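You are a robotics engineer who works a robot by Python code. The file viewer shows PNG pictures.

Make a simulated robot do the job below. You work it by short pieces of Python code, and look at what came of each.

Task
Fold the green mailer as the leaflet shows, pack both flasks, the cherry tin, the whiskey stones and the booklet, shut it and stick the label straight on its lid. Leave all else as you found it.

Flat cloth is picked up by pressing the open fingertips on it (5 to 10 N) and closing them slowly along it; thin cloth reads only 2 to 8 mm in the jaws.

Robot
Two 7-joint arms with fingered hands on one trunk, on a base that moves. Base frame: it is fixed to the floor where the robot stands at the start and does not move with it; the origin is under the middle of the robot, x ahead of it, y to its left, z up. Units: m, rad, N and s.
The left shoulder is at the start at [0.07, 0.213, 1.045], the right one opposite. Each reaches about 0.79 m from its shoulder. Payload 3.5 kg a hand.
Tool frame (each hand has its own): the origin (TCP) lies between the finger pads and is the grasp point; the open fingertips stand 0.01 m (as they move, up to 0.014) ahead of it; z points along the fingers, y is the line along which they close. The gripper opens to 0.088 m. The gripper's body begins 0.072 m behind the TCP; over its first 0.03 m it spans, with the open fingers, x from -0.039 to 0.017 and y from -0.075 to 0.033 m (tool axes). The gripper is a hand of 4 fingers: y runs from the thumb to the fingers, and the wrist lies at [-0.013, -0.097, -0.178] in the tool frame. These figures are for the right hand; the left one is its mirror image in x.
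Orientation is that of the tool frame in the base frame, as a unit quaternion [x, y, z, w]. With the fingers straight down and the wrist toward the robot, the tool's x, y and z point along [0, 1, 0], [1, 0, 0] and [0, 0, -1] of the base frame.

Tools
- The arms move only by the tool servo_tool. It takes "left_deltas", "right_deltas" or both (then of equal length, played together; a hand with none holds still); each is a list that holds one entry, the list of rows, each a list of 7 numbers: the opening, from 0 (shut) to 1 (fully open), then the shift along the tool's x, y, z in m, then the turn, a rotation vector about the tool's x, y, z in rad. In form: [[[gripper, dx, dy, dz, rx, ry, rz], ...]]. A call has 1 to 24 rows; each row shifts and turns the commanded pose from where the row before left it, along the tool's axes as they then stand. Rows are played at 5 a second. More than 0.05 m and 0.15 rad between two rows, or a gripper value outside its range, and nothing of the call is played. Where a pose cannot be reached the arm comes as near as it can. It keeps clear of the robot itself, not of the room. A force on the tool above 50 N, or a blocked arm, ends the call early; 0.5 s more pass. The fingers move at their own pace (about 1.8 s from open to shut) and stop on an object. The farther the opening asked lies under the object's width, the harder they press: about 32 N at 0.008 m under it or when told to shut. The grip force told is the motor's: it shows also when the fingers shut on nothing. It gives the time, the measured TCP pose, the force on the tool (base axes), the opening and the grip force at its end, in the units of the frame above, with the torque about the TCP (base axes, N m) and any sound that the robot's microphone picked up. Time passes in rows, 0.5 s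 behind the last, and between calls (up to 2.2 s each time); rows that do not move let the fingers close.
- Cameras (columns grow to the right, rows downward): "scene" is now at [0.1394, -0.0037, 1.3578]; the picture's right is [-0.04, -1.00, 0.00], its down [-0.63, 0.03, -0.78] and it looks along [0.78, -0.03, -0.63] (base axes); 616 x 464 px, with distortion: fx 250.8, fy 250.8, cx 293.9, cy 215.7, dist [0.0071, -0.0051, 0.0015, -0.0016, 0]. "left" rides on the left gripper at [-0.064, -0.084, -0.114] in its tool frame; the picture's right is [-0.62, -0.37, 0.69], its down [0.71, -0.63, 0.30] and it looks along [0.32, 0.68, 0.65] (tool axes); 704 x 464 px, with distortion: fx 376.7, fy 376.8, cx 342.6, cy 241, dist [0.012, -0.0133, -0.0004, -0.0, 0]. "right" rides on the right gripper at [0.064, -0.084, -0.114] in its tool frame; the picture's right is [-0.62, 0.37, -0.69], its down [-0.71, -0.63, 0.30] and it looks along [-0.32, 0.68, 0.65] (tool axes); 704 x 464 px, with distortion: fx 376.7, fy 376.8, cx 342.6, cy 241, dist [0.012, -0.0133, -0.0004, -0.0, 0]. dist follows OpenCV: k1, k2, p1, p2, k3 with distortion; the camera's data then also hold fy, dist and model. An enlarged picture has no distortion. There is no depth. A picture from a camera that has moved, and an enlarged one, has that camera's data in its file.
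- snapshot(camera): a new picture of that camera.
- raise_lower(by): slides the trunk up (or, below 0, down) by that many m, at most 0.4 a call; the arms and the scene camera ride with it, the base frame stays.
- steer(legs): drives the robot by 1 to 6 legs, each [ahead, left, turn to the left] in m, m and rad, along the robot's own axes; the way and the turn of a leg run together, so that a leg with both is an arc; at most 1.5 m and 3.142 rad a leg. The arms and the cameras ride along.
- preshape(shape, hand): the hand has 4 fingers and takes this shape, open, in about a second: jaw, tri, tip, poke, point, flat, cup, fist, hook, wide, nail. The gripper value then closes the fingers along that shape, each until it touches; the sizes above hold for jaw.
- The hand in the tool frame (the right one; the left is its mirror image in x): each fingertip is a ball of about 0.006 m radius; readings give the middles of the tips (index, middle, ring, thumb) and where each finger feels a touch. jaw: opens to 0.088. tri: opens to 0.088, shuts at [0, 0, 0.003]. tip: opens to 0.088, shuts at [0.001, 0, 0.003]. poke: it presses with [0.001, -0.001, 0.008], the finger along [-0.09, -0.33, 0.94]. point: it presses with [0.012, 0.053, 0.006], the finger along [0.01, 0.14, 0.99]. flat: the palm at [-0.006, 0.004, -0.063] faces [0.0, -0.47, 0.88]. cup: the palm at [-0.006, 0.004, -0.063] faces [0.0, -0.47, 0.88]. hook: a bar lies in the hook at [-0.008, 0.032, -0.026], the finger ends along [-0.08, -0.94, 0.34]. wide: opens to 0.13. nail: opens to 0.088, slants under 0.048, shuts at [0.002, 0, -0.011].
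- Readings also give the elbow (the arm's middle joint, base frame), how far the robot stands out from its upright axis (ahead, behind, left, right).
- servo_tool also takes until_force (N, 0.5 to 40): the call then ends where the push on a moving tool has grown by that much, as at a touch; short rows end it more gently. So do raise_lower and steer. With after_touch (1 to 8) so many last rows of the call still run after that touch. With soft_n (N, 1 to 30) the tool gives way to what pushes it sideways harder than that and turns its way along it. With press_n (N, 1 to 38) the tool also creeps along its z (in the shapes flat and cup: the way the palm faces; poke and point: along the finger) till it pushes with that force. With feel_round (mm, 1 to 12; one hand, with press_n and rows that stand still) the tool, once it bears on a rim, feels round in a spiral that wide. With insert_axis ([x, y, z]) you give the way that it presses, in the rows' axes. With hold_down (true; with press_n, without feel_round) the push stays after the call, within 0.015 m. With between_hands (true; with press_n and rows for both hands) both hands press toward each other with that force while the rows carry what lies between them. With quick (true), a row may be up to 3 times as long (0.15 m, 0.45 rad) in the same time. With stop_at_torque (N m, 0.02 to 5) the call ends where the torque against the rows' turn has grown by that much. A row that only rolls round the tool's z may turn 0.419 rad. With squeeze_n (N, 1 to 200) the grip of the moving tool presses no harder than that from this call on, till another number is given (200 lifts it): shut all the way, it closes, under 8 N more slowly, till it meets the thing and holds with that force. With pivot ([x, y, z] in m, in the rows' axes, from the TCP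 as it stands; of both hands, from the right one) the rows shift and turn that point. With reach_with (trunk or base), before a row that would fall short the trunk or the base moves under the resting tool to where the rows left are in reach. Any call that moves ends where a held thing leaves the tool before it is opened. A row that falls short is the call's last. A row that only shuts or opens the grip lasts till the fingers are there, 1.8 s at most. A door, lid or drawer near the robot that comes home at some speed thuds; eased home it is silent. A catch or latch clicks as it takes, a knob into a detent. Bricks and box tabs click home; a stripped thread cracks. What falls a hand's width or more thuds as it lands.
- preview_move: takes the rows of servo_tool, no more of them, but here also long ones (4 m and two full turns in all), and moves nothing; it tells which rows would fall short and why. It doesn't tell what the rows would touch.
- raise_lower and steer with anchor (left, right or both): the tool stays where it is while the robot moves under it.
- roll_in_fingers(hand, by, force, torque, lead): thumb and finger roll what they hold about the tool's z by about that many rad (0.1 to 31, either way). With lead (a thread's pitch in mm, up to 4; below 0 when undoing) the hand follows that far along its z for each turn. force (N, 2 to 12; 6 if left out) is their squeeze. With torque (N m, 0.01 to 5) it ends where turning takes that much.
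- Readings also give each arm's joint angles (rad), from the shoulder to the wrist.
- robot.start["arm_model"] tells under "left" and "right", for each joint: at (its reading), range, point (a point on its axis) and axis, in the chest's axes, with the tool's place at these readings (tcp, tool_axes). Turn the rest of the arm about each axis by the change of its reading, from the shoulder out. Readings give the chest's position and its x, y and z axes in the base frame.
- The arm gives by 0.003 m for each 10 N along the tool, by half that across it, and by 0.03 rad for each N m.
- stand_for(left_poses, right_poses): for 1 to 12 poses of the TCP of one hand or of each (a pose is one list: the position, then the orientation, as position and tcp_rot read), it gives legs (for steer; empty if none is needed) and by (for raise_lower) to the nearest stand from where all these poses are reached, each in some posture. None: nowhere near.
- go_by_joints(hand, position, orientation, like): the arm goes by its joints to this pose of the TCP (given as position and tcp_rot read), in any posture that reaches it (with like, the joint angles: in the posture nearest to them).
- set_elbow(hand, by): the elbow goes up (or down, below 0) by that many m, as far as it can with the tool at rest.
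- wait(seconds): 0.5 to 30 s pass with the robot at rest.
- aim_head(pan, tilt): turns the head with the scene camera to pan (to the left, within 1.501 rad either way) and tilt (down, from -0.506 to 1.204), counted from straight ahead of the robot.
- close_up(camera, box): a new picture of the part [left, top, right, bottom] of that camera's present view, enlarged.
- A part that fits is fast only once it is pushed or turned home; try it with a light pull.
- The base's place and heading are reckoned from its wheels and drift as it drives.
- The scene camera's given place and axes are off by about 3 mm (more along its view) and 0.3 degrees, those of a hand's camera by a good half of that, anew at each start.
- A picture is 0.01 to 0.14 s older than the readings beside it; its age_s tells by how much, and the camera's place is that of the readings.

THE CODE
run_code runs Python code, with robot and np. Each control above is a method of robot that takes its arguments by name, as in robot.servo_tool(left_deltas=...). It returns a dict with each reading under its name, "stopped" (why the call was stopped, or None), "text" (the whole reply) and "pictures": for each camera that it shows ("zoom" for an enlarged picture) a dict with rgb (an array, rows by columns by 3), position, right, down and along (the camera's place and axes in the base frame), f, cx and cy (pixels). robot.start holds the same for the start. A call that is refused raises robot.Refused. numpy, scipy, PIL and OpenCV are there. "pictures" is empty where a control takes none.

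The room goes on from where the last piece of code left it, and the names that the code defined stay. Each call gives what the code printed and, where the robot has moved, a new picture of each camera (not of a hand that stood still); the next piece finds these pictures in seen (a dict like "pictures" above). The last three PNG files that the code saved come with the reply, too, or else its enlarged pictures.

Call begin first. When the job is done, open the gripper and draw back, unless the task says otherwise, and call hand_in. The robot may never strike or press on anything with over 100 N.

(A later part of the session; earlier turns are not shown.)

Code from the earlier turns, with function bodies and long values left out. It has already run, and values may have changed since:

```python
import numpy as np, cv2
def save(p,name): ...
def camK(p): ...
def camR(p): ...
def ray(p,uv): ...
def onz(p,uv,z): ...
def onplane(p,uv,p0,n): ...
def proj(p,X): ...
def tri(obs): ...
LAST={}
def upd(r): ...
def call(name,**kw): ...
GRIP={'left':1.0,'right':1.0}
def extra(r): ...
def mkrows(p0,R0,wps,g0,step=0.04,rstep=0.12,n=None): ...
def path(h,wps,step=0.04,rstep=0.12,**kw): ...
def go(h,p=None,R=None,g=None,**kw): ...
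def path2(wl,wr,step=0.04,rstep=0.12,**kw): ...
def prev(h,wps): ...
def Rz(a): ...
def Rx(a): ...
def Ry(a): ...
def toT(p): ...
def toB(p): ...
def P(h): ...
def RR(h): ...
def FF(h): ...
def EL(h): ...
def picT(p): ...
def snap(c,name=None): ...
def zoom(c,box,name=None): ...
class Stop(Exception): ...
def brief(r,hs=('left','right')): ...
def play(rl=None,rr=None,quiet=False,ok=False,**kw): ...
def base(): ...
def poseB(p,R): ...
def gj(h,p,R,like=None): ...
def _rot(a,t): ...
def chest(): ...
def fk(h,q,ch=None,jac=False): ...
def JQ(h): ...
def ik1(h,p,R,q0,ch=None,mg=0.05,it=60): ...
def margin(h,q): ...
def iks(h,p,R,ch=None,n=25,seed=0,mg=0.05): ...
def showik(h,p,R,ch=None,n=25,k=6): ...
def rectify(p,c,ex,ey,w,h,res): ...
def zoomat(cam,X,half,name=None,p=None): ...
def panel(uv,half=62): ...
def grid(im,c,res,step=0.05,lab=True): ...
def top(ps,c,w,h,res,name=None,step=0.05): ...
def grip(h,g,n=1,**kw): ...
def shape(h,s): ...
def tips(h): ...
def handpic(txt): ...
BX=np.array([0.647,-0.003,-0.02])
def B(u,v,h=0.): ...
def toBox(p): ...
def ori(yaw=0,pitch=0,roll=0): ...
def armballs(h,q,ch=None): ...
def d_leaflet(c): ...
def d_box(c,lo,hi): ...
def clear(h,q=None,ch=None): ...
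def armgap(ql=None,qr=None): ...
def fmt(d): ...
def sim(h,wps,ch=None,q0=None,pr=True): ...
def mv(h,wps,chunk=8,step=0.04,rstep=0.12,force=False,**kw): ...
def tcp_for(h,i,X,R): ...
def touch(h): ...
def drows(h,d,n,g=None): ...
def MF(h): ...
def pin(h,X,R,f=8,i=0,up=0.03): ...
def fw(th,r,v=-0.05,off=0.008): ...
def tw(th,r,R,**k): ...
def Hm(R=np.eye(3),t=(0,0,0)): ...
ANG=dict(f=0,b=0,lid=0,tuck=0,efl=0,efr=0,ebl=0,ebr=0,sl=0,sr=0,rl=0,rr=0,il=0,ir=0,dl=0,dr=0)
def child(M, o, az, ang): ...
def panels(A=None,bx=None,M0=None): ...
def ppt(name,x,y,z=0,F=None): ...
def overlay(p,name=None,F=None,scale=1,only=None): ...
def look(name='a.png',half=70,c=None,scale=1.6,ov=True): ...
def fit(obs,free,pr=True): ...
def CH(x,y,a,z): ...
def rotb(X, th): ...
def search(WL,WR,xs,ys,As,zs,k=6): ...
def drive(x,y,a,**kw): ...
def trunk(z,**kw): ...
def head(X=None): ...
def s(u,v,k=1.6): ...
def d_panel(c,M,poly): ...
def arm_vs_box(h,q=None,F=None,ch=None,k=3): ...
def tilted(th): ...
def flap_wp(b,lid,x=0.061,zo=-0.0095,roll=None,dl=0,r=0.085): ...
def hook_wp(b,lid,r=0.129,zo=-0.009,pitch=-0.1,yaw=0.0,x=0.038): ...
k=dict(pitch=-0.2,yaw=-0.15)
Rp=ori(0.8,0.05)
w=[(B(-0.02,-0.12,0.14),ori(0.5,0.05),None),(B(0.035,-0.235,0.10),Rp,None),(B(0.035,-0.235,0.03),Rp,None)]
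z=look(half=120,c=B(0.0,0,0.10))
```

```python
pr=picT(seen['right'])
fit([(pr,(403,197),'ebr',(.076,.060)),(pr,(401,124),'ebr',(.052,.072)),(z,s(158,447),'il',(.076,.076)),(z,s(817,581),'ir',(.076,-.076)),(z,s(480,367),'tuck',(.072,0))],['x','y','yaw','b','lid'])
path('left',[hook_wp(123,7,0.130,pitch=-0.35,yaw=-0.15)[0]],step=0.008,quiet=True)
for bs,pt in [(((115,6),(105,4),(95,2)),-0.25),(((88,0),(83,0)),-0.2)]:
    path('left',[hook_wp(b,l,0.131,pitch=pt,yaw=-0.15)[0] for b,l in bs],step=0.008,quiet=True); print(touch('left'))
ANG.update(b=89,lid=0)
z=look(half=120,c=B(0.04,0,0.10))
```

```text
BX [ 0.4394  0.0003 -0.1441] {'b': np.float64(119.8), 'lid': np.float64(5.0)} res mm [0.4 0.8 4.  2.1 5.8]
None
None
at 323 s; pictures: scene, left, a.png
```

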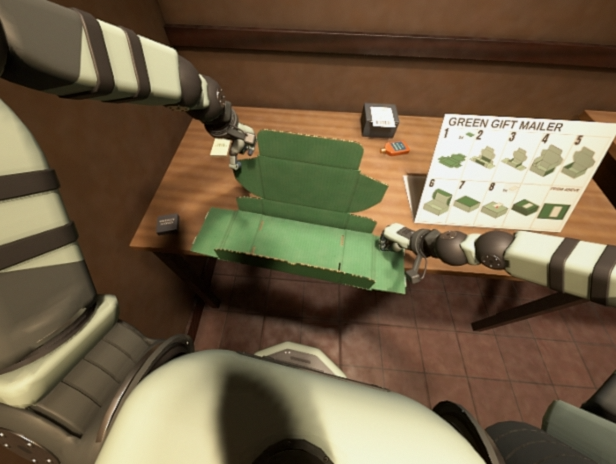

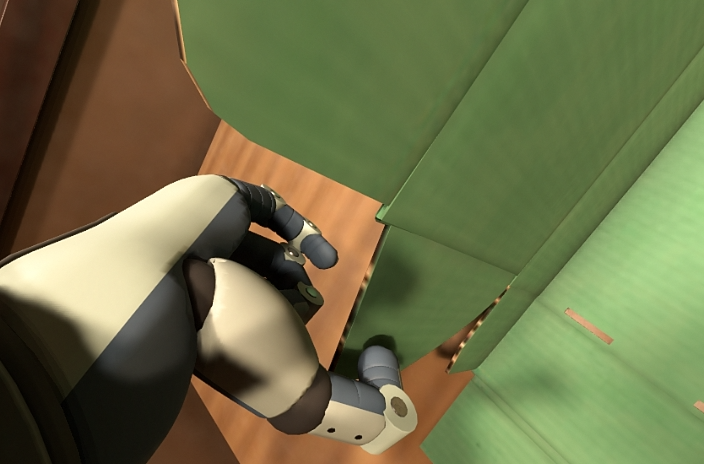

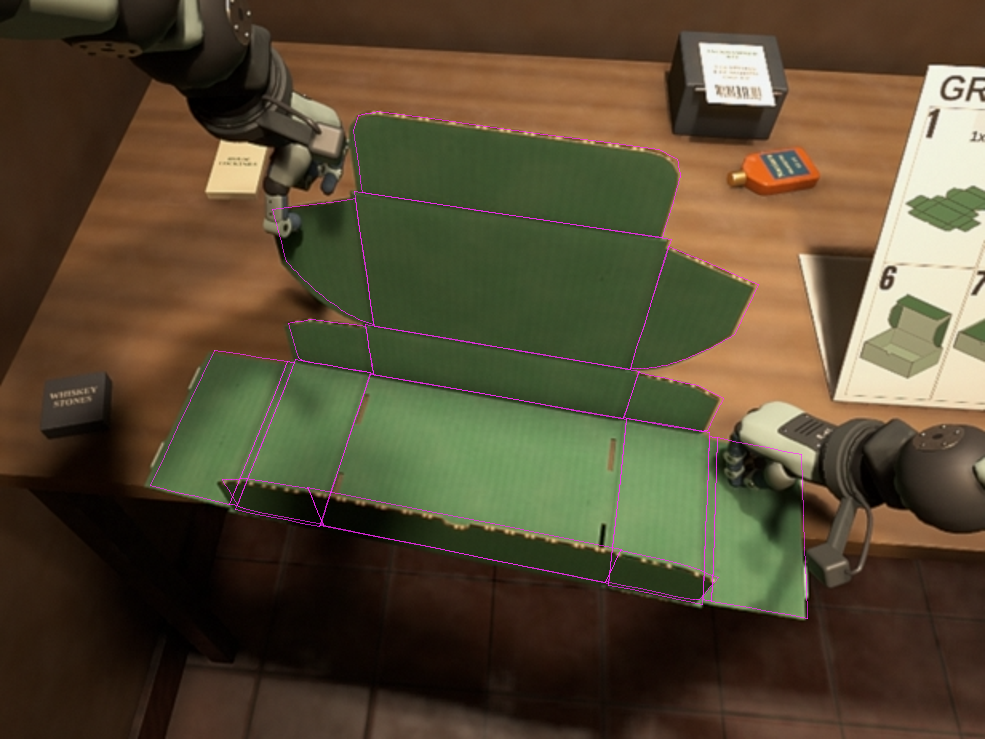

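```python
lib14=r'''
def _chain(pts,r,n=3):
    out=[]
    for a,b in zip(pts[:-1],pts[1:]):
        for t in np.arange(n)/n: out.append((np.array(a)+(np.array(b)-np.array(a))*t,r))
    return out
def _curl(x,dy=0,dz=0): return [(x,0.026,-0.066),(x,0.027+dy,-0.025+dz),(x,0.002+dy,-0.025+dz),(x,-0.003+dy,-0.039+dz)]
def handballs(shape,g=1.0):
    L=lambda a,b,t:tuple(np.array(a)+(np.array(b)-np.array(a))*t)
    if shape=='point':
        I=[(0.010,0.026,-0.068),(0.011,0.044,-0.035),(0.011,0.052,-0.014),(0.011,0.0535,0.0)]; Mi=_curl(-0.008,-0.006,-0.003); Ri=_curl(-0.022,-0.008,-0.007)
        T=[(0.008,-0.02,-0.082),(0.012,-0.014,-0.043),(0.014,0.007,-0.025),(0.015,0.025,-0.022)]
    elif shape=='poke':
        I=[(0.008,0.026,-0.066),(0.004,0.011,-0.03),(0.002,0.003,-0.01),(0.0015,-0.001,0.003)]; Mi=_curl(-0.008); Ri=_curl(-0.022,-0.002,-0.006)
        T=[(0.006,-0.02,-0.082),(0.006,-0.04,-0.043),(0.006,-0.019,-0.022),(0.006,-0.0025,-0.033)]
    elif shape=='nail':
        t=np.clip((g-0.25)/0.25,-1,1)
        I=[(0.008,0.027,-0.068),L((0.004,0.04,-0.031),(0.003,0.048,-0.037),t),L((0.002,0.027,-0.014),(0.001,0.04,-0.016),t),L((0.002,0.013,-0.012),(0,0.027,-0.010),t)]
        T=[(0.006,-0.02,-0.082),L((0.004,-0.038,-0.042),(0.004,-0.038,-0.042),t),L((0.002,-0.033,-0.015),(0.001,-0.046,-0.017),t),L((0.002,-0.015,-0.013),(0.001,-0.029,-0.011),t)]
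        Mi=_curl(-0.008); Ri=_curl(-0.022,-0.002,-0.006)
    else:
        K=lambda a,b,c:L(a,b,g/0.4) if g<0.4 else L(b,c,(g-0.4)/0.6)
        I=[(0.008,0.026,-0.066),K((0.006,0.016,-0.029),(0.006,0.032,-0.028),(0.006,0.037,-0.03)),K((0.005,0.009,-0.008),(0.005,0.028,-0.008),(0.005,0.045,-0.01)),K((0.005,0.005,0.004),(0.005,0.021,0.004),(0.005,0.049,0.002))]
        Mi=[(-0.008,0.026,-0.066),K((-0.008,0.029,-0.025),(-0.008,0.044,-0.028),(-0.008,0.052,-0.033)),K((-0.008,0.017,-0.003),(-0.008,0.036,-0.005),(-0.008,0.054,-0.01)),K((-0.009,0.005,0.003),(-0.009,0.024,0.002),(-0.009,0.05,0.003))]
        Ri=[(p[0]-0.015,p[1],p[2]-0.002) for p in Mi]
        if shape=='tip': Mi=_curl(-0.008); Ri=_curl(-0.022,-0.002,-0.006)
        T=[(0.006,-0.022,-0.082),K((0.003,-0.02,-0.04),(0.003,-0.033,-0.042),(0.003,-0.035,-0.042)),K((0,-0.012,-0.012),(0,-0.028,-0.013),(0,-0.046,-0.015)),K((0,-0.006,0.003),(0,-0.02,0.002),(0,-0.05,0.001))]
    out={}
    for n,C in(('I',I),('M',Mi),('R',Ri),('T',T)):
        for i,b in enumerate(_chain(C,0.0068)): out['%s%d'%(n,i)]=b if not(n=='T' and i<3) else (b[0],0.012)
        out[n+'tip']=(np.array(C[-1]),0.006)
    for i,x in enumerate((0.004,-0.022)):
        for j,(y,z,r) in enumerate([(0.018,-0.071,0.013),(0.0,-0.083,0.014),(-0.018,-0.094,0.015),(-0.035,-0.104,0.016)]): out['P%d%d'%(i,j)]=(np.array([x,y,z]),r)
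    out['W0']=(np.array([-0.012,-0.058,-0.123]),0.034); out['W1']=(np.array([-0.012,-0.075,-0.148]),0.036); out['W2']=(np.array([-0.013,-0.097,-0.178]),0.045)
    out['C']=(np.array([0.067,-0.089,-0.121]),0.018); out['C2']=(np.array([0.04,-0.078,-0.125]),0.012)
    return out
def hand_world(h,p,R,shape=None,g=None):
    hb=handballs(LAST[h+'_shape'] if shape is None else shape,GRIP[h] if g is None else g); m=np.array([1 if h=='right' else -1,1,1])
    return {k:(np.array(p)+R@(c*m),r) for k,(c,r) in hb.items()}
def hand_vs_box(h,p,R,F=None,shape=None,g=None,skip=(),k=3):
    F=panels() if F is None else F; hw=hand_world(h,p,R,shape,g); out=[]
    for n,(M,poly) in F.items():
        Mi=np.linalg.inv(M); pg=(np.array(poly)*1000).astype(np.float32); best=(9,'')
        for kk,(c,r) in hw.items():
            if (kk,n) in skip or kk in skip: continue
            l=Mi@np.r_[c,1.]
            if abs(l[2])-r>best[0]: continue
            d=np.hypot(max(-cv2.pointPolygonTest(pg,(float(l[0]*1000),float(l[1]*1000)),True)/1000,0),l[2])-r-0.0013
            if d<best[0]: best=(d,kk)
        out.append((best[0],n,best[1]))
    return ' '.join('%s-%s:%.0f'%(n,kk,d*1000) for d,n,kk in sorted(out)[:k])
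def hand_gap(pl=None,Rl=None,pr=None,Rr=None,**kw):
    a=hand_world('left',P('left') if pl is None else pl,RR('left') if Rl is None else Rl,kw.get('sl'),kw.get('gl')); b=hand_world('right',P('right') if pr is None else pr,RR('right') if Rr is None else Rr,kw.get('sr'),kw.get('gr'))
    A=np.array([c for c,r in a.values()]); Bb=np.array([c for c,r in b.values()]); D=np.linalg.norm(A[:,None]-Bb[None],axis=2)-np.array([r for c,r in a.values()])[:,None]-np.array([r for c,r in b.values()])[None]
    i,j=np.unravel_index(D.argmin(),D.shape); return '%s/%s:%.0f'%(list(a)[i],list(b)[j],D[i,j]*1000)
def FA(**kw): A=dict(ANG); A.update(kw); return panels(A)
def check(h,seq,q=None,shape=None,g=None,skip=(),ch=None):
    """seq: (label,(p,R,g),F)"""
    q=JQ(h) if q is None else q
    for lab,w,F in seq:
        q,e=ik1(h,np.array(w[0]),w[1],q,ch,0.02)
        gap=hand_gap(pl=w[0],Rl=w[1],sl=shape,gl=g) if h=='left' else hand_gap(pr=w[0],Rr=w[1],sr=shape,gr=g)
        print(lab,'e%.0f'%(e*1000),'mg%.2f'%margin(h,q),'el',fk(h,q,ch)[2][3].round(2),fmt({k:v for k,v in clear(h,q,ch).items() if k!='table' or v<0.02}),'|',hand_vs_box(h,w[0],w[1],F,shape,g if w[2] is None else w[2],skip),'|',gap)
    return q
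'''
open('lib14.py','w').write(lib14); exec(lib14)
w,F=hook_wp(89,0,0.131,zo=-0.028,pitch=-0.2,yaw=-0.15)
path('left',[w],step=0.008,quiet=True)
mv('left',[(P('left')+[0,0.03,0.04],None,None),(P('left')+[0,0.10,0.04],None,None)])
shape('left','point'); ptl=np.array(LAST['left_fingertips'][0]); print(LAST['left_fingertips'])
def ear_wp(h,name,phi,R,r=0.06,ht=0.042,zo=-0.008):
    F=FA(**{name:phi}); sg={'ebl':-1,'ebr':1,'efl':1,'efr':-1}[name]
    return (ppt(name,r,sg*ht,zo,F=F)-R@np.array(LAST[h+'_fingertips'][0]),R,None),F
RL=ori(-1.2,0.0)
q=check('left',[(phi,)+ear_wp('left','ebl',phi,RL) for phi in(-15,0,20,45,70,90,110,128)],skip=('Itip',))
ANG['ebl']=93
q=check('left',[(phi,)+ear_wp('left','efl',phi,RL) for phi in(-15,0,20,45,70,90,110,128)],q=q,skip=('Itip',))
ANG['ebl']=0
```

```text
L p [0.5444 0.2448 1.0224] z [-0.19  0.06 -0.98] y [ 0.94 -0.29 -0.2 ] F [-0.4  0.1 -0.2] w 0.0427 gf 0.1 el [0.24 0.29 1.37]
   q [ 2.79  0.39 -0.08  1.82  0.17 -0.5  -0.56] 
[[-0.0118, 0.0548, -0.0009], [0.0085, -0.007, -0.0427], [0.0212, -0.0078, -0.0467], [-0.0162, 0.0282, -0.0224]]
-15 e0 mg0.93 el [0.35 0.33 1.2 ]  | ebl-I4:-3 dl-I0:32 sl-I8:43 | I8/I0:384
0 e0 mg0.88 el [0.35 0.34 1.21]  | ebl-I4:-1 dl-I0:34 sl-I8:38 | I8/I0:386
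20 e0 mg0.82 el [0.34 0.34 1.22]  | ebl-I4:1 dl-P00:38 sl-I8:38 | I8/I0:384
45 e0 mg0.76 el [0.33 0.34 1.24]  | ebl-I5:3 dl-P10:36 sl-I8:38 | I8/I0:372
70 e0 mg0.71 el [0.33 0.34 1.25]  | ebl-I6:2 dl-P10:32 sl-I8:39 | I8/I0:352
90 e0 mg0.65 el [0.33 0.33 1.25]  | ebl-I6:3 dl-P10:31 sl-I8:39 | I8/I0:333
110 e0 mg0.62 el [0.33 0.32 1.25]  | ebl-I6:3 dl-P10:28 base-I8:39 | I8/I0:312
128 e0 mg0.63 el [0.34 0.31 1.25]  | ebl-I6:2 dl-P10:21 lid-R0:28 | I8/I0:294
-15 e0 mg0.30 el [0.27 0.38 1.28] wall 0.064 | efl-I5:-1 sl-I8:42 rl-I8:49 | I8/I0:407
0 e0 mg0.35 el [0.27 0.38 1.27] wall 0.066 | efl-I5:1 sl-I8:38 rl-I8:42 | I8/I0:406
20 e0 mg0.42 el [0.28 0.38 1.27] wall 0.069 | efl-I6:1 sl-I8:38 rl-I8:42 | I8/I0:399
45 e0 mg0.47 el [0.29 0.37 1.26] wall 0.077 | efl-I6:2 sl-I8:38 rl-I8:47 | I8/I0:382
70 e0 mg0.49 el [0.3  0.36 1.26]  | efl-I6:3 sl-I8:39 ebl-I8:39 | I8/I0:359
90 e0 mg0.48 el [0.31 0.35 1.26]  | efl-I6:3 ebl-I8:22 sl-I8:39 | I8/I0:338
110 e0 mg0.45 el [0.32 0.34 1.26]  | efl-I6:3 ebl-I8:20 base-I8:39 | I8/I0:318
128 e0 mg0.40 el [0.32 0.33 1.27]  | efl-I6:2 ebl-R3:20 f-T6:28 | I8/I0:302
at 326 s; pictures: scene, left
```

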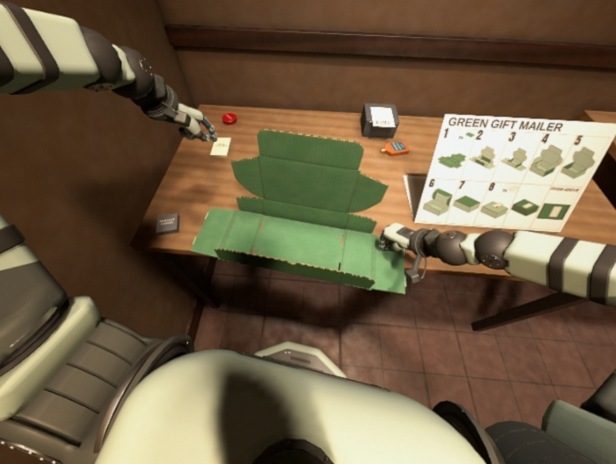

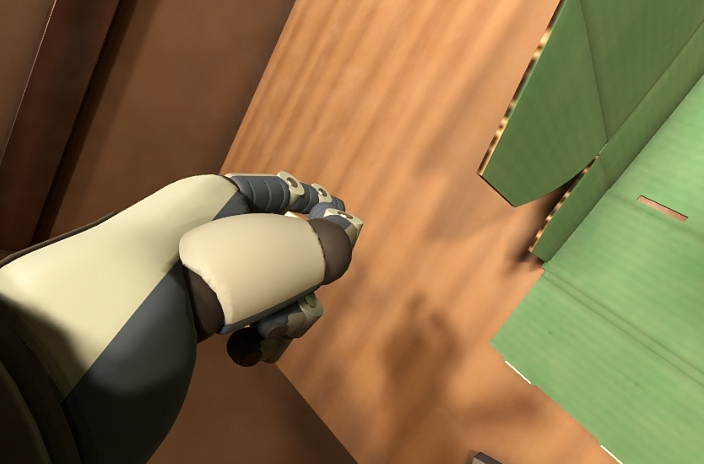

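```python
w0=ear_wp('left','ebl',-18,RL)[0]; out=Rz(BX[2])@np.array([0,0.06,0])
mv('left',[(w0[0]+out+[0,0,0.1],RL,None),(w0[0]+out,RL,None),w0],chunk=4)
for ph in [(0,15,30,45,60),(75,90,105,118,128)]:
    path('left',[ear_wp('left','ebl',p,RL)[0] for p in ph],step=0.008,quiet=True); r=call('wait',seconds=0.5); print(ph[-1],MF('left').round(1),touch('left'))
ANG['ebl']=128; z1=look('b.png',half=60,c=B(0.02,0.12,0.04))
path('left',[ear_wp('left','ebl',p,RL)[0] for p in(115,100,85,70)],step=0.008,quiet=True)
ANG['ebl']=92; z=look(half=60,c=B(0.02,0.12,0.04))
```

```text
L p [0.5706 0.2151 0.8238] z [ 0.  0. -1.] y [ 0.23 -0.97  0.  ] F [0.2 0.5 0.1] w 0.0803 gf 0.1 el [0.35 0.33 1.21]
   q [ 2.04  0.6   0.03  1.38 -0.44 -0.64 -1.46] table 0.074
60 [ 0.4  0.9 -0.4] [[-0.0164, 0.0578, 0.0037], None, None, None]
128 [-0.1  1.4  0. ] [[-0.0093, 0.0594, 0.0025], None, None, None]
at 340 s; pictures: scene, left, b.png, a.png
```

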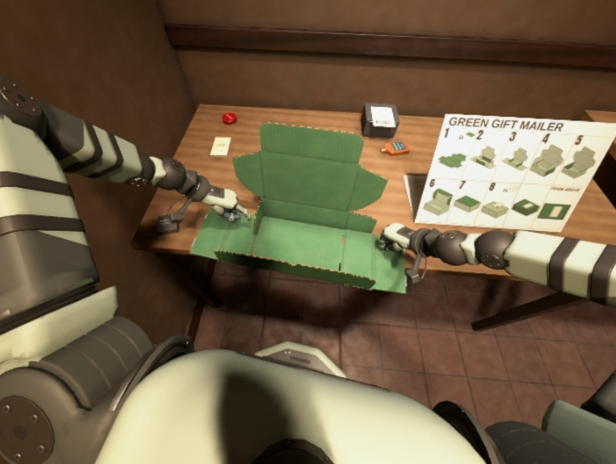

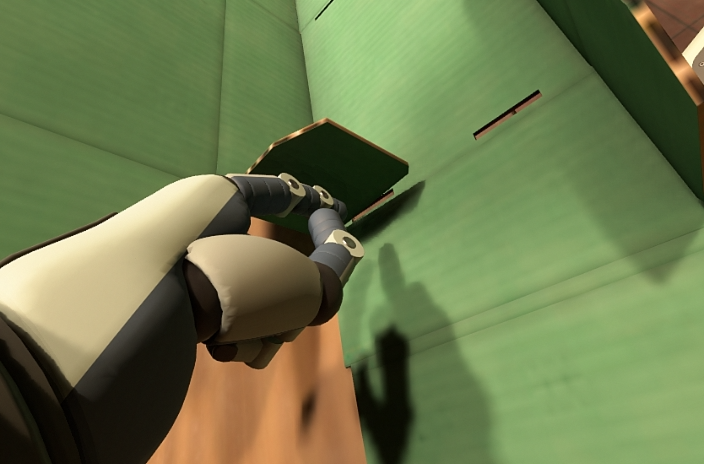

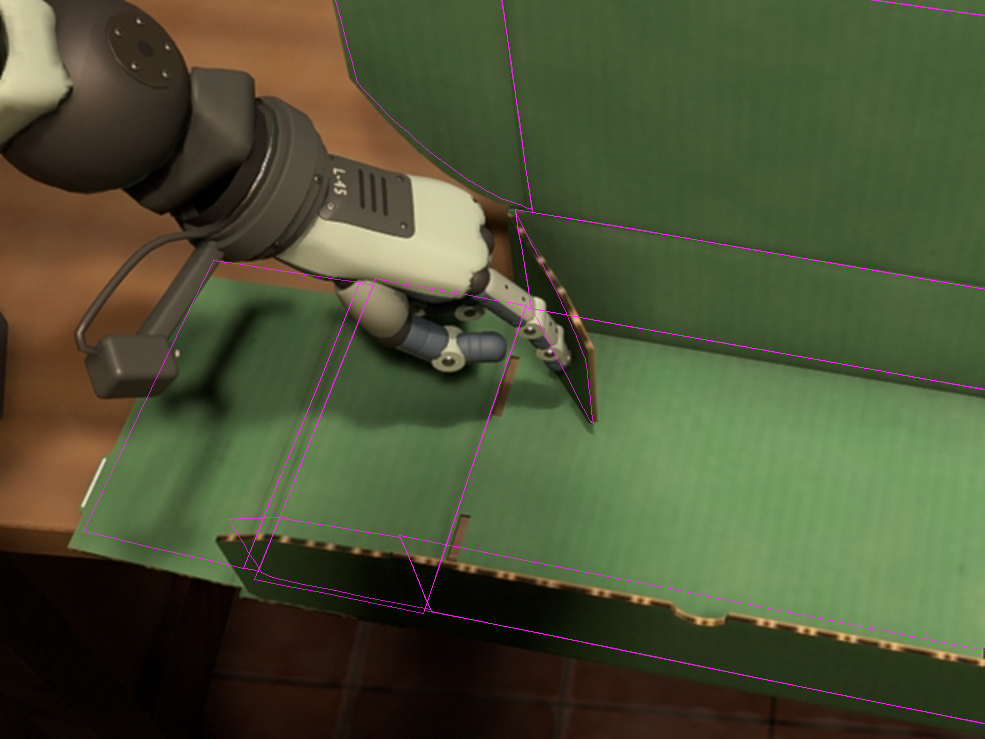

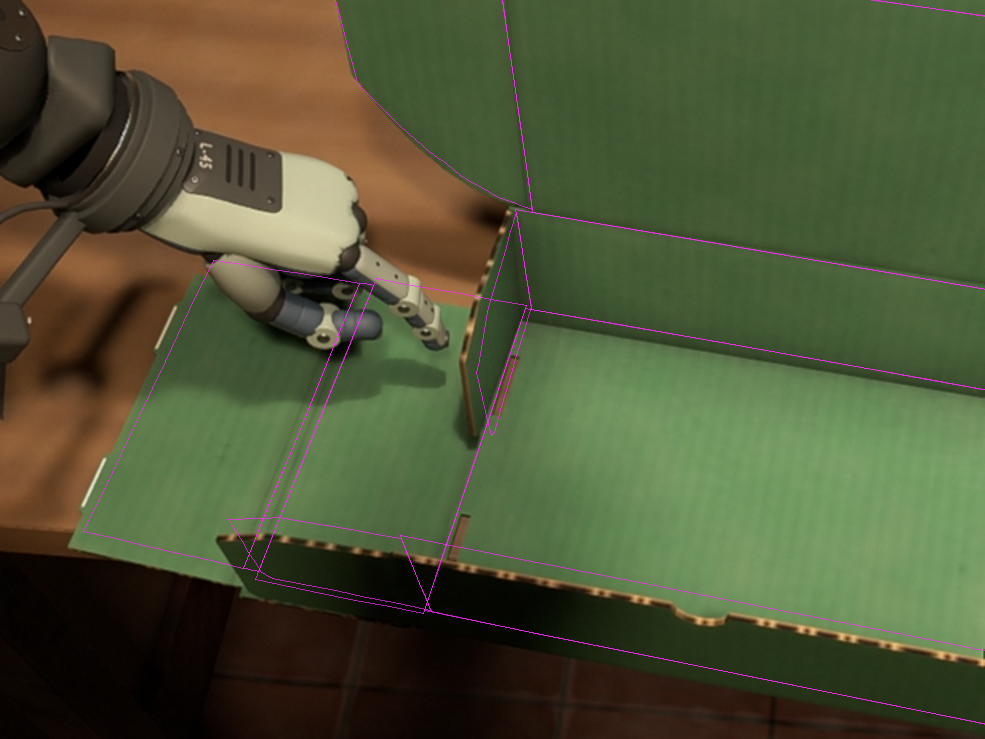

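```python
zr=look('b.png',half=60,c=B(0.02,-0.12,0.04))
fit([(z,s(514,357),'base',(.059,.118)),(z,s(498,415),'base',(.026,.118)),(z,s(466,517),'base',(-.026,.118)),(z,s(69,547),'il',(.076,.076)),(z,s(474,434),'ebl',(.076,-.006)),(z,s(464,362),'ebl',(.076,-.06)),(z,s(703,622),'f',(.067,0)),(z,s(511,209),'b',(.078,.122)),(z,s(219,538),'efl',(.076,.06))],['x','y','yaw','b','f','ebl','efl'])
overlay(z,'a.png',scale=1.6); overlay(zr,'b.png',scale=1.6);
```

```text
BX [ 0.4344  0.0036 -0.1322] {'b': np.float64(83.0), 'f': np.float64(88.5), 'ebl': np.float64(90.2), 'efl': np.float64(-0.0)} res mm [1.4 0.7 1.  1.4 1.1 0.5 1.3 1.5 0.9]
at 340 s; pictures: a.png, b.png
```

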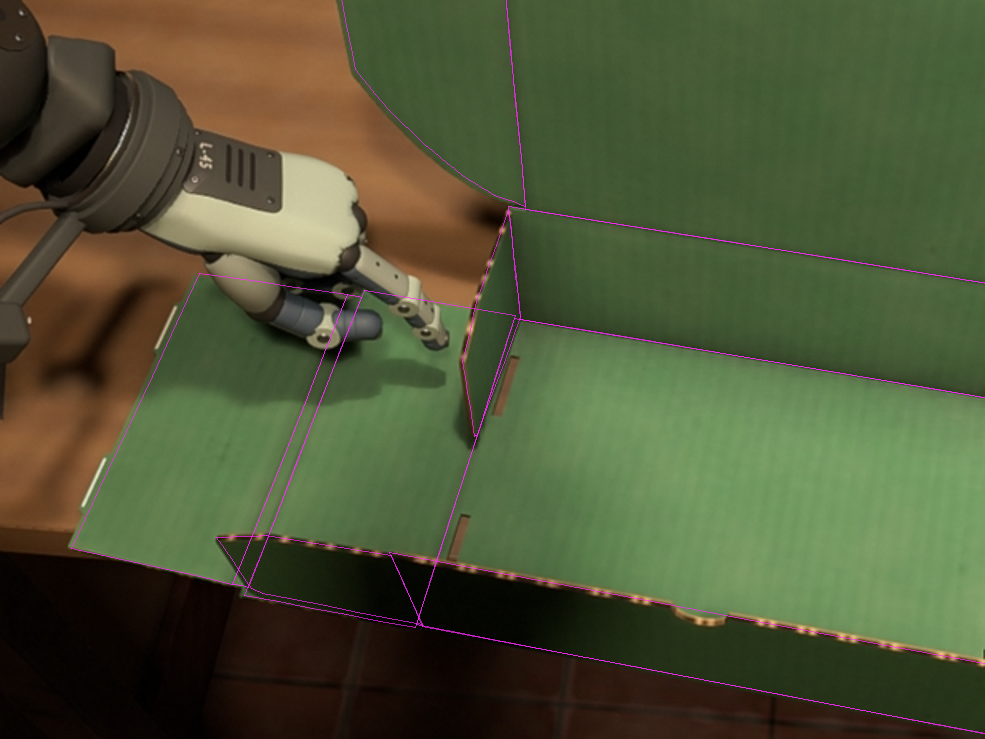

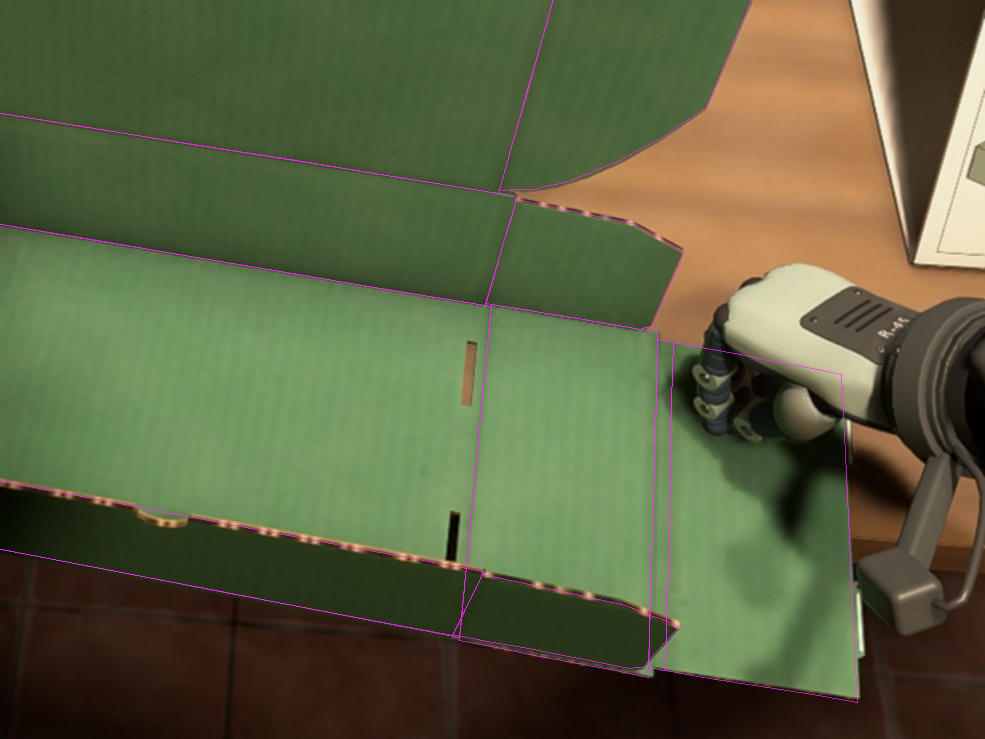

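```python
ANG['lid']=1.5
w0=ear_wp('left','efl',-20,RL)[0]; out=Rz(BX[2])@np.array([0,0.03,0])
cur=P('left')
w=[(cur+out+[0,0,0.07],RL,None),(w0[0]+[0,0,0.075],RL,None),w0]
sim('left',w); mv('left',w,chunk=3)
for ph in [(0,15,30,45,60),(75,90,105,118,131)]:
    path('left',[ear_wp('left','efl',p,RL)[0] for p in ph],step=0.008,quiet=True); r=call('wait',seconds=0.5); print(ph[-1],MF('left').round(1),touch('left'),fmt(clear('left')))
path('left',[ear_wp('left','efl',p,RL)[0] for p in(115,100,85,70)],step=0.008,quiet=True)
ANG['efl']=90; z=look(half=60,c=B(0.0,0.12,0.04))
```

```text
left sim err 0.000 mg 0.11 wall 0.057 table 0.077 q [ 2.58  0.76 -0.55  2.26 -0.36 -0.29 -1.99] el [0.26 0.39 1.28]
L p [0.3494 0.2454 0.8219] z [ 0.  0. -1.] y [ 0.22 -0.97  0.  ] F [-0.3 -1.  -0.1] w 0.0808 gf 0.1 el [0.28 0.37 1.28]
   q [ 2.48  0.66 -0.59  2.26 -0.53 -0.27 -1.97] table 0.076
60 [-0.4  1.3  0.1] [[-0.008, 0.0593, 0.0], None, None, None] table 0.077
131 [ 0.7  1.2 -0.1] [[-0.0162, 0.0567, -0.003], None, None, None] table 0.078
at 352 s; pictures: scene, left, a.png
```

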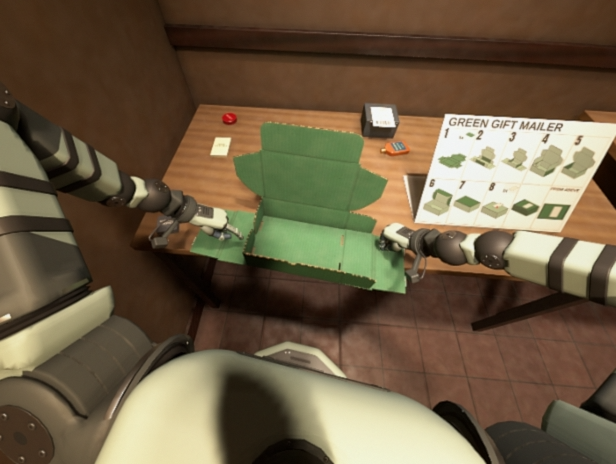

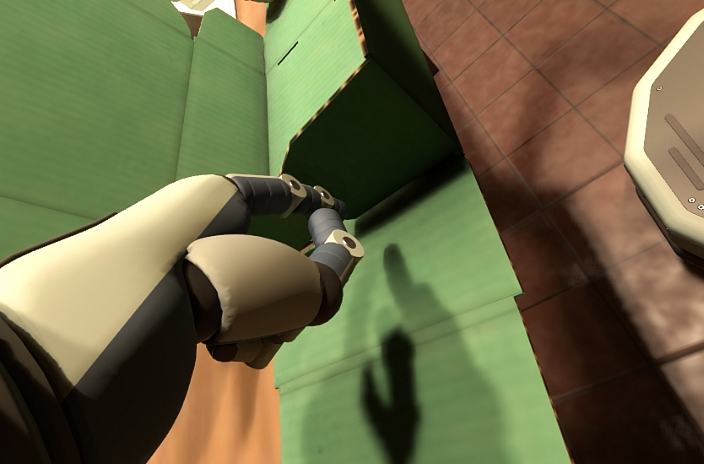

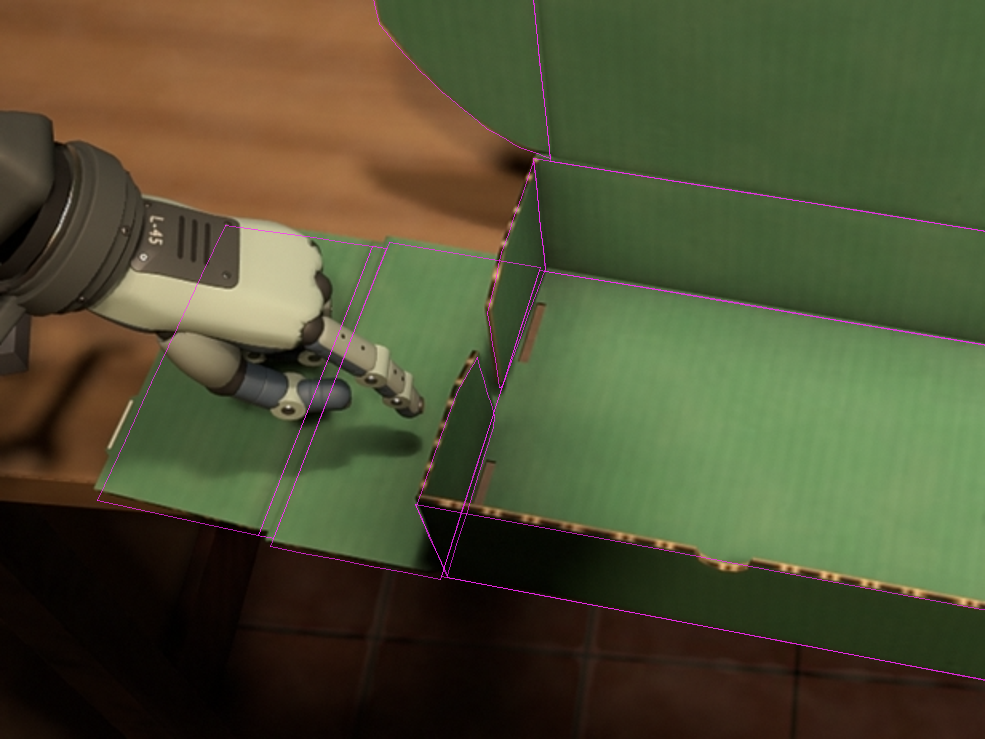

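```python
BX[0]+=0.002; BX[2]-=0.01
go('left',tcp_for('left',0,B(0.02,0.17,0.03),ori(-1.2,-0.1)),ori(-1.2,-0.1),quiet=True,step=0.02)
go('left',P('left')+[0,0,-0.02],quiet=True,step=0.01)
grip('left',1.0,n=6,press_n=15,hold_down=True); print(toBox(tips('left')[0]),LAST['left_fingertips'][0])
go('right',P('right')+[0,0,0.02],quiet=True,step=0.01)
mv('right',[(P('right')+[0,-0.04,0.06],None,None)])
shape('right','point')
RRt=ori(1.25,0.0)
q=check('right',[(phi,)+ear_wp('right','ebr',phi,RRt) for phi in(-18,0,45,90,130)],skip=('Itip',))
q=check('right',[(phi,)+ear_wp('right','efr',phi,RRt) for phi in(-18,0,45,90,130)],q=q,skip=('Itip',))
```

```text
L p [0.4796 0.222  0.7917] z [-0.01  0.07 -1.  ] y [ 0.22 -0.97 -0.07] F [-0.2  5.8 14.8] w 0.0 gf 0.1 el [0.35 0.32 1.24]
[0.019  0.1692 0.0048] [-0.0124, 0.0523, 0.0]
R p [ 0.4385 -0.2769  0.8589] z [ 0.04  0.03 -1.  ] y [0.8  0.6  0.05] F [-0.1 -0.8 -1.5] w 0.0 gf 11.4 el [ 0.16 -0.48  1.2 ]
   q [ 2.16  1.01  0.62  2.04  0.36  0.02 -1.43] 
-18 e0 mg1.00 el [ 0.26 -0.41  1.18]  | ebr-I4:-3 dr-I0:27 sr-I8:47 | I6/I8:341
0 e0 mg0.91 el [ 0.25 -0.42  1.19]  | ebr-I5:-3 dr-P00:29 sr-I8:42 | I6/I8:343
45 e0 mg0.69 el [ 0.23 -0.44  1.2 ]  | ebr-I5:-1 dr-P10:31 sr-I8:46 | I6/Itip:325
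90 e0 mg0.57 el [ 0.24 -0.43  1.2 ]  | ebr-I6:-1 dr-P10:33 sr-I8:48 | I6/Itip:284
130 e0 mg0.62 el [ 0.26 -0.4   1.2 ]  | ebr-I8:-2 dr-P10:23 b-R3:27 | I6/Itip:244
-18 e0 mg0.09 el [ 0.14 -0.49  1.19]  | efr-I5:-1 sr-I8:47 f-I8:50 | I6/Itip:353
0 e0 mg0.16 el [ 0.15 -0.49  1.19]  | efr-I5:-1 sr-I8:42 rr-I8:47 | I6/Itip:352
45 e0 mg0.31 el [ 0.18 -0.47  1.2 ]  | efr-I6:-2 sr-I8:42 f-I8:52 | I6/Itip:329
90 e0 mg0.39 el [ 0.22 -0.44  1.2 ]  | efr-I6:-1 sr-I8:43 base-I8:43 | I6/Itip:286
130 e0 mg0.37 el [ 0.25 -0.42  1.2 ]  | efr-I6:-0 f-T6:28 base-I8:43 | I6/Itip:248
at 360 s; pictures: scene, right, left
```

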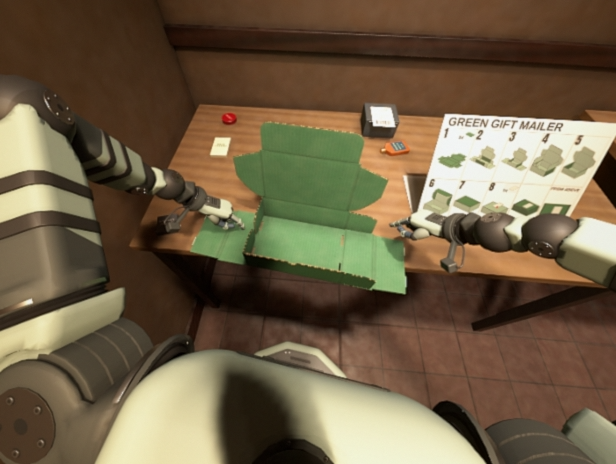

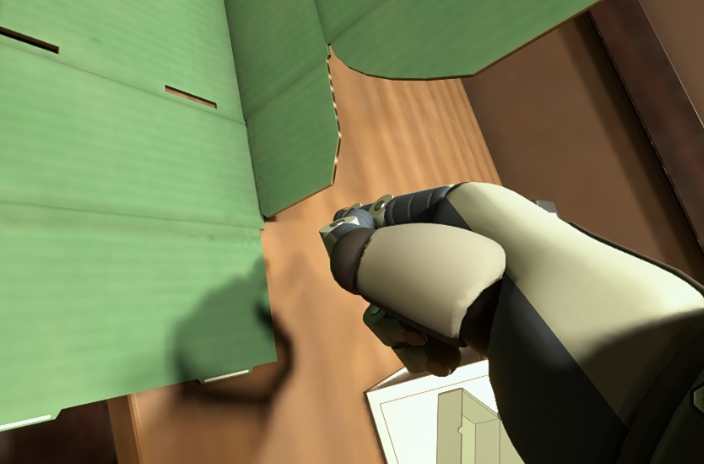

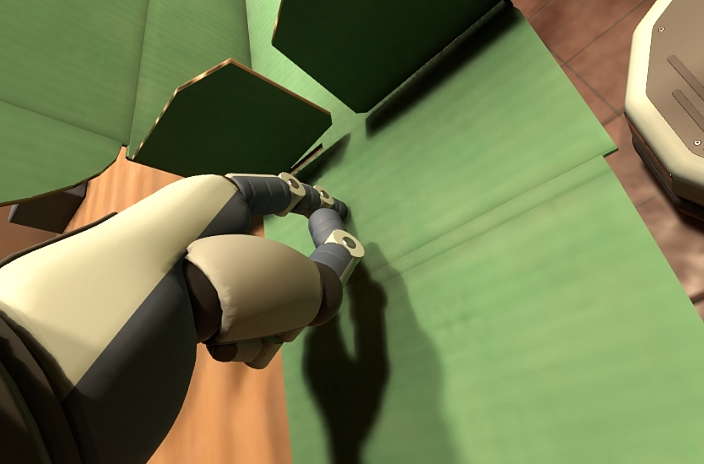

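```python
z0=look('b.png',half=60,c=B(0.02,-0.12,0.04))
w0=ear_wp('right','ebr',-20,RRt)[0]; out=Rz(BX[2])@np.array([0,-0.05,0])
w=[(w0[0]+out+[0,0,0.01],RRt,None),w0]; sim('right',w); mv('right',w,chunk=3)
for ph in [(0,15,30,45,60),(75,90,105,118,131)]:
    path('right',[ear_wp('right','ebr',p,RRt)[0] for p in ph],step=0.008,quiet=True); r=call('wait',seconds=0.5); print(ph[-1],MF('right').round(1),touch('right'))
path('right',[ear_wp('right','ebr',p,RRt)[0] for p in(115,100,85,70)],step=0.008,quiet=True)
ANG['ebr']=90; z=look(half=60,c=B(0.0,-0.12,0.04))
```

```text
right sim err 0.000 mg 0.64 leaf 0.063 table 0.073 q [ 1.89  0.62  0.7   1.51  0.23 -0.46 -1.69] el [ 0.26 -0.41  1.18]
R p [ 0.5133 -0.2379  0.821 ] z [-0.  0. -1.] y [0.44 0.9  0.  ] F [-0.2 -0.3 -0.1] w 0.0 gf 0.0 el [ 0.26 -0.41  1.18]
   q [ 1.89  0.62  0.7   1.51  0.23 -0.46 -1.69] table 0.073
60 [-0.2 -0.5 -0.3] [[0.016, 0.0569, -0.0032], None, None, None]
131 [-0.3 -1.   0.6] [[0.0092, 0.0578, 0.0032], None, None, None]
at 371 s; pictures: scene, right, left, b.png, a.png
```

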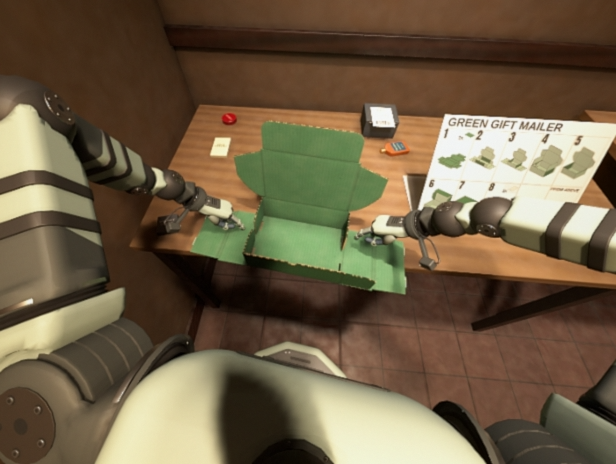

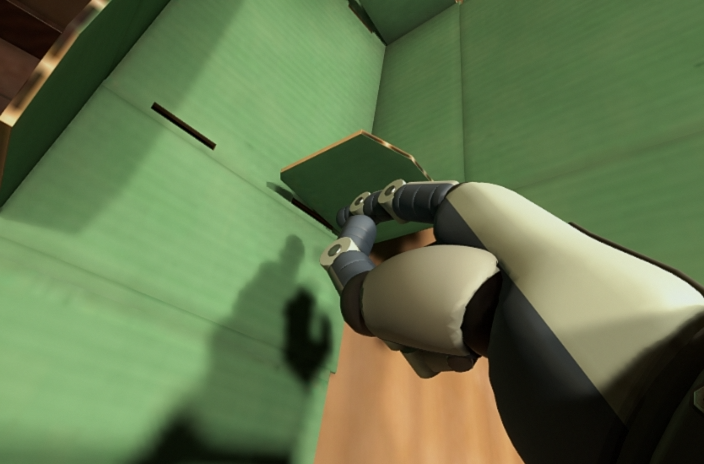

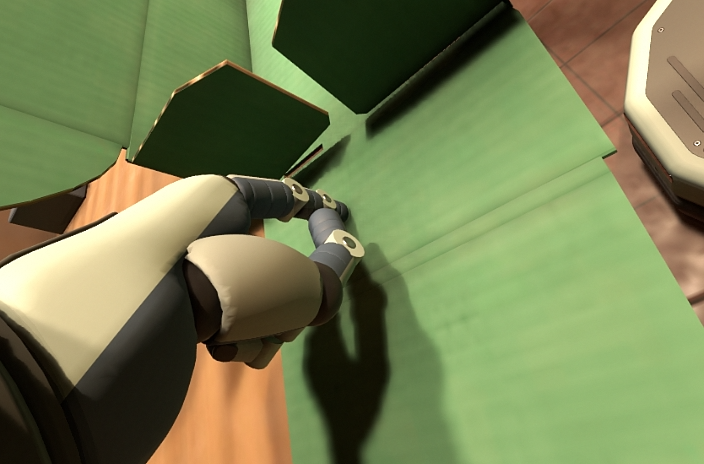

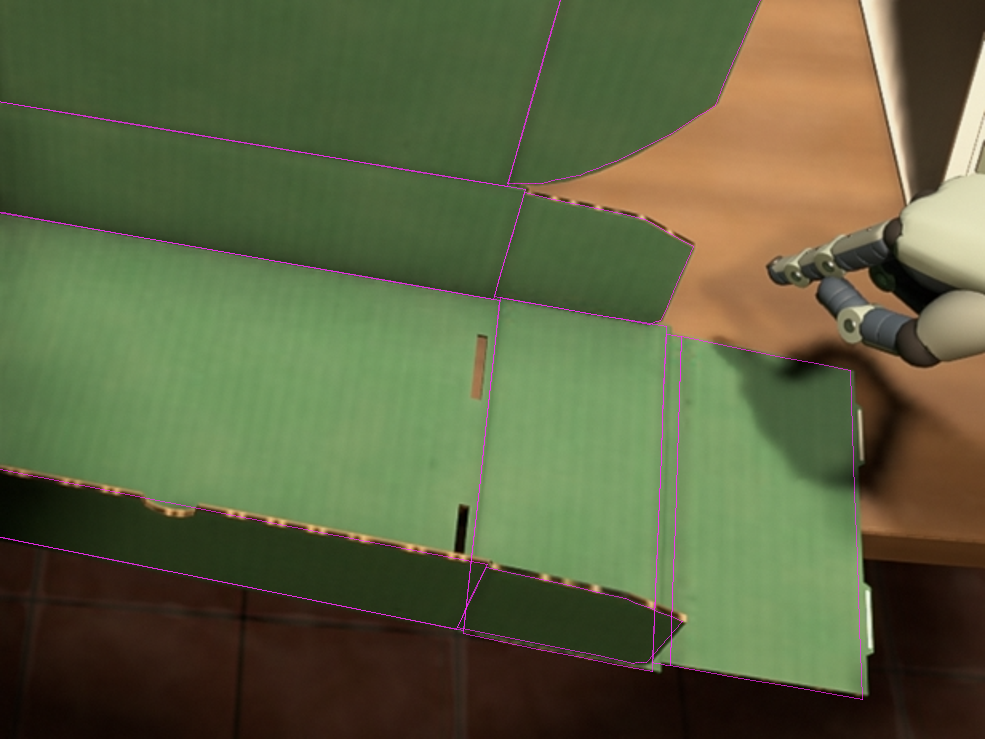

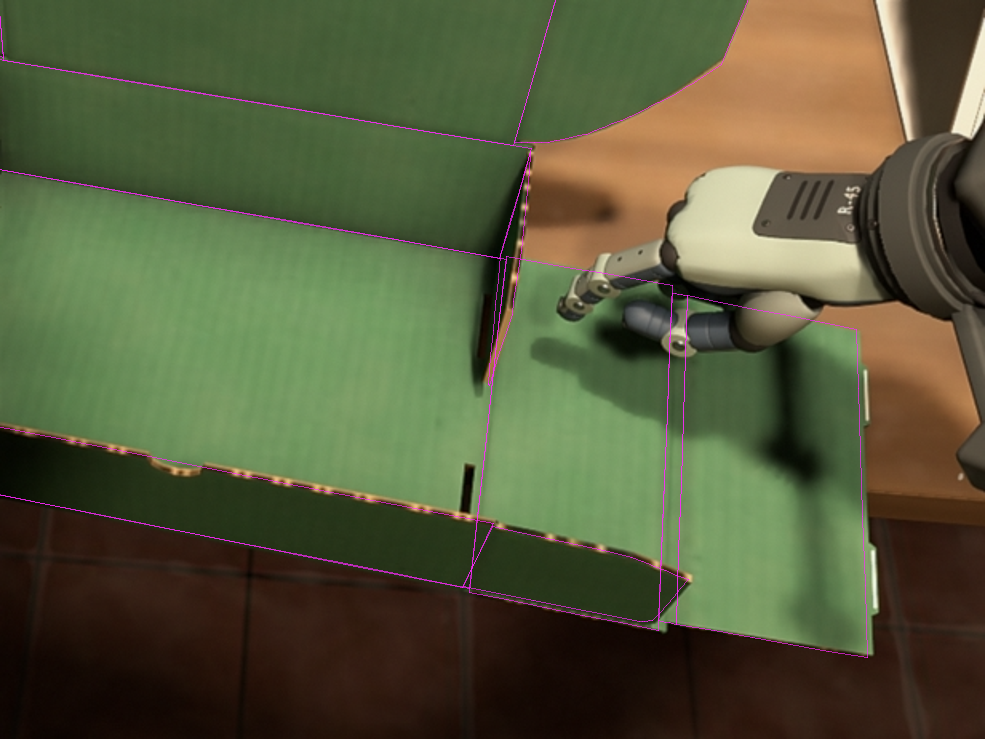

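```python
RRt=ori(1.4,0.0)
w0=ear_wp('right','efr',-15,RRt)[0]; out=Rz(BX[2])@np.array([0,-0.04,0]); fwd=Rz(BX[2])@np.array([0.07,0,0])
w=[(w0[0]+out+fwd,RRt,None),(w0[0]+out,RRt,None),w0]; sim('right',w); mv('right',w,chunk=3)
for ph in [(0,15,30,45,60),(75,90,105,118,131)]:
    path('right',[ear_wp('right','efr',p,RRt)[0] for p in ph],step=0.008,quiet=True); r=call('wait',seconds=0.5); print(ph[-1],MF('right').round(1),touch('right'))
path('right',[ear_wp('right','efr',p,RRt)[0] for p in(115,100,85,70)],step=0.008,quiet=True)
ANG['efr']=90; z=look(half=100,c=B(0.0,0,0.06))
```

```text
right sim err 0.000 mg 0.18 table 0.074 q [ 2.16  1.02  0.48  2.34  0.34 -0.06 -1.9 ] el [ 0.15 -0.49  1.19]
R p [ 0.3002 -0.2094  0.8216] z [-0.  0. -1.] y [ 0.31  0.95 -0.  ] F [ 1.  -0.6  0.1] w 0.0805 gf 0.1 el [ 0.16 -0.49  1.19]
   q [ 2.16  1.01  0.48  2.34  0.33 -0.05 -1.9 ] 
60 [-0.6 -1.3 -0.3] [[0.0075, 0.0592, -0.0033], None, None, None]
131 [ 0.1 -0.8  0.4] [[0.0166, 0.0581, 0.0], None, None, None]
at 382 s; pictures: scene, right, left, a.png
```

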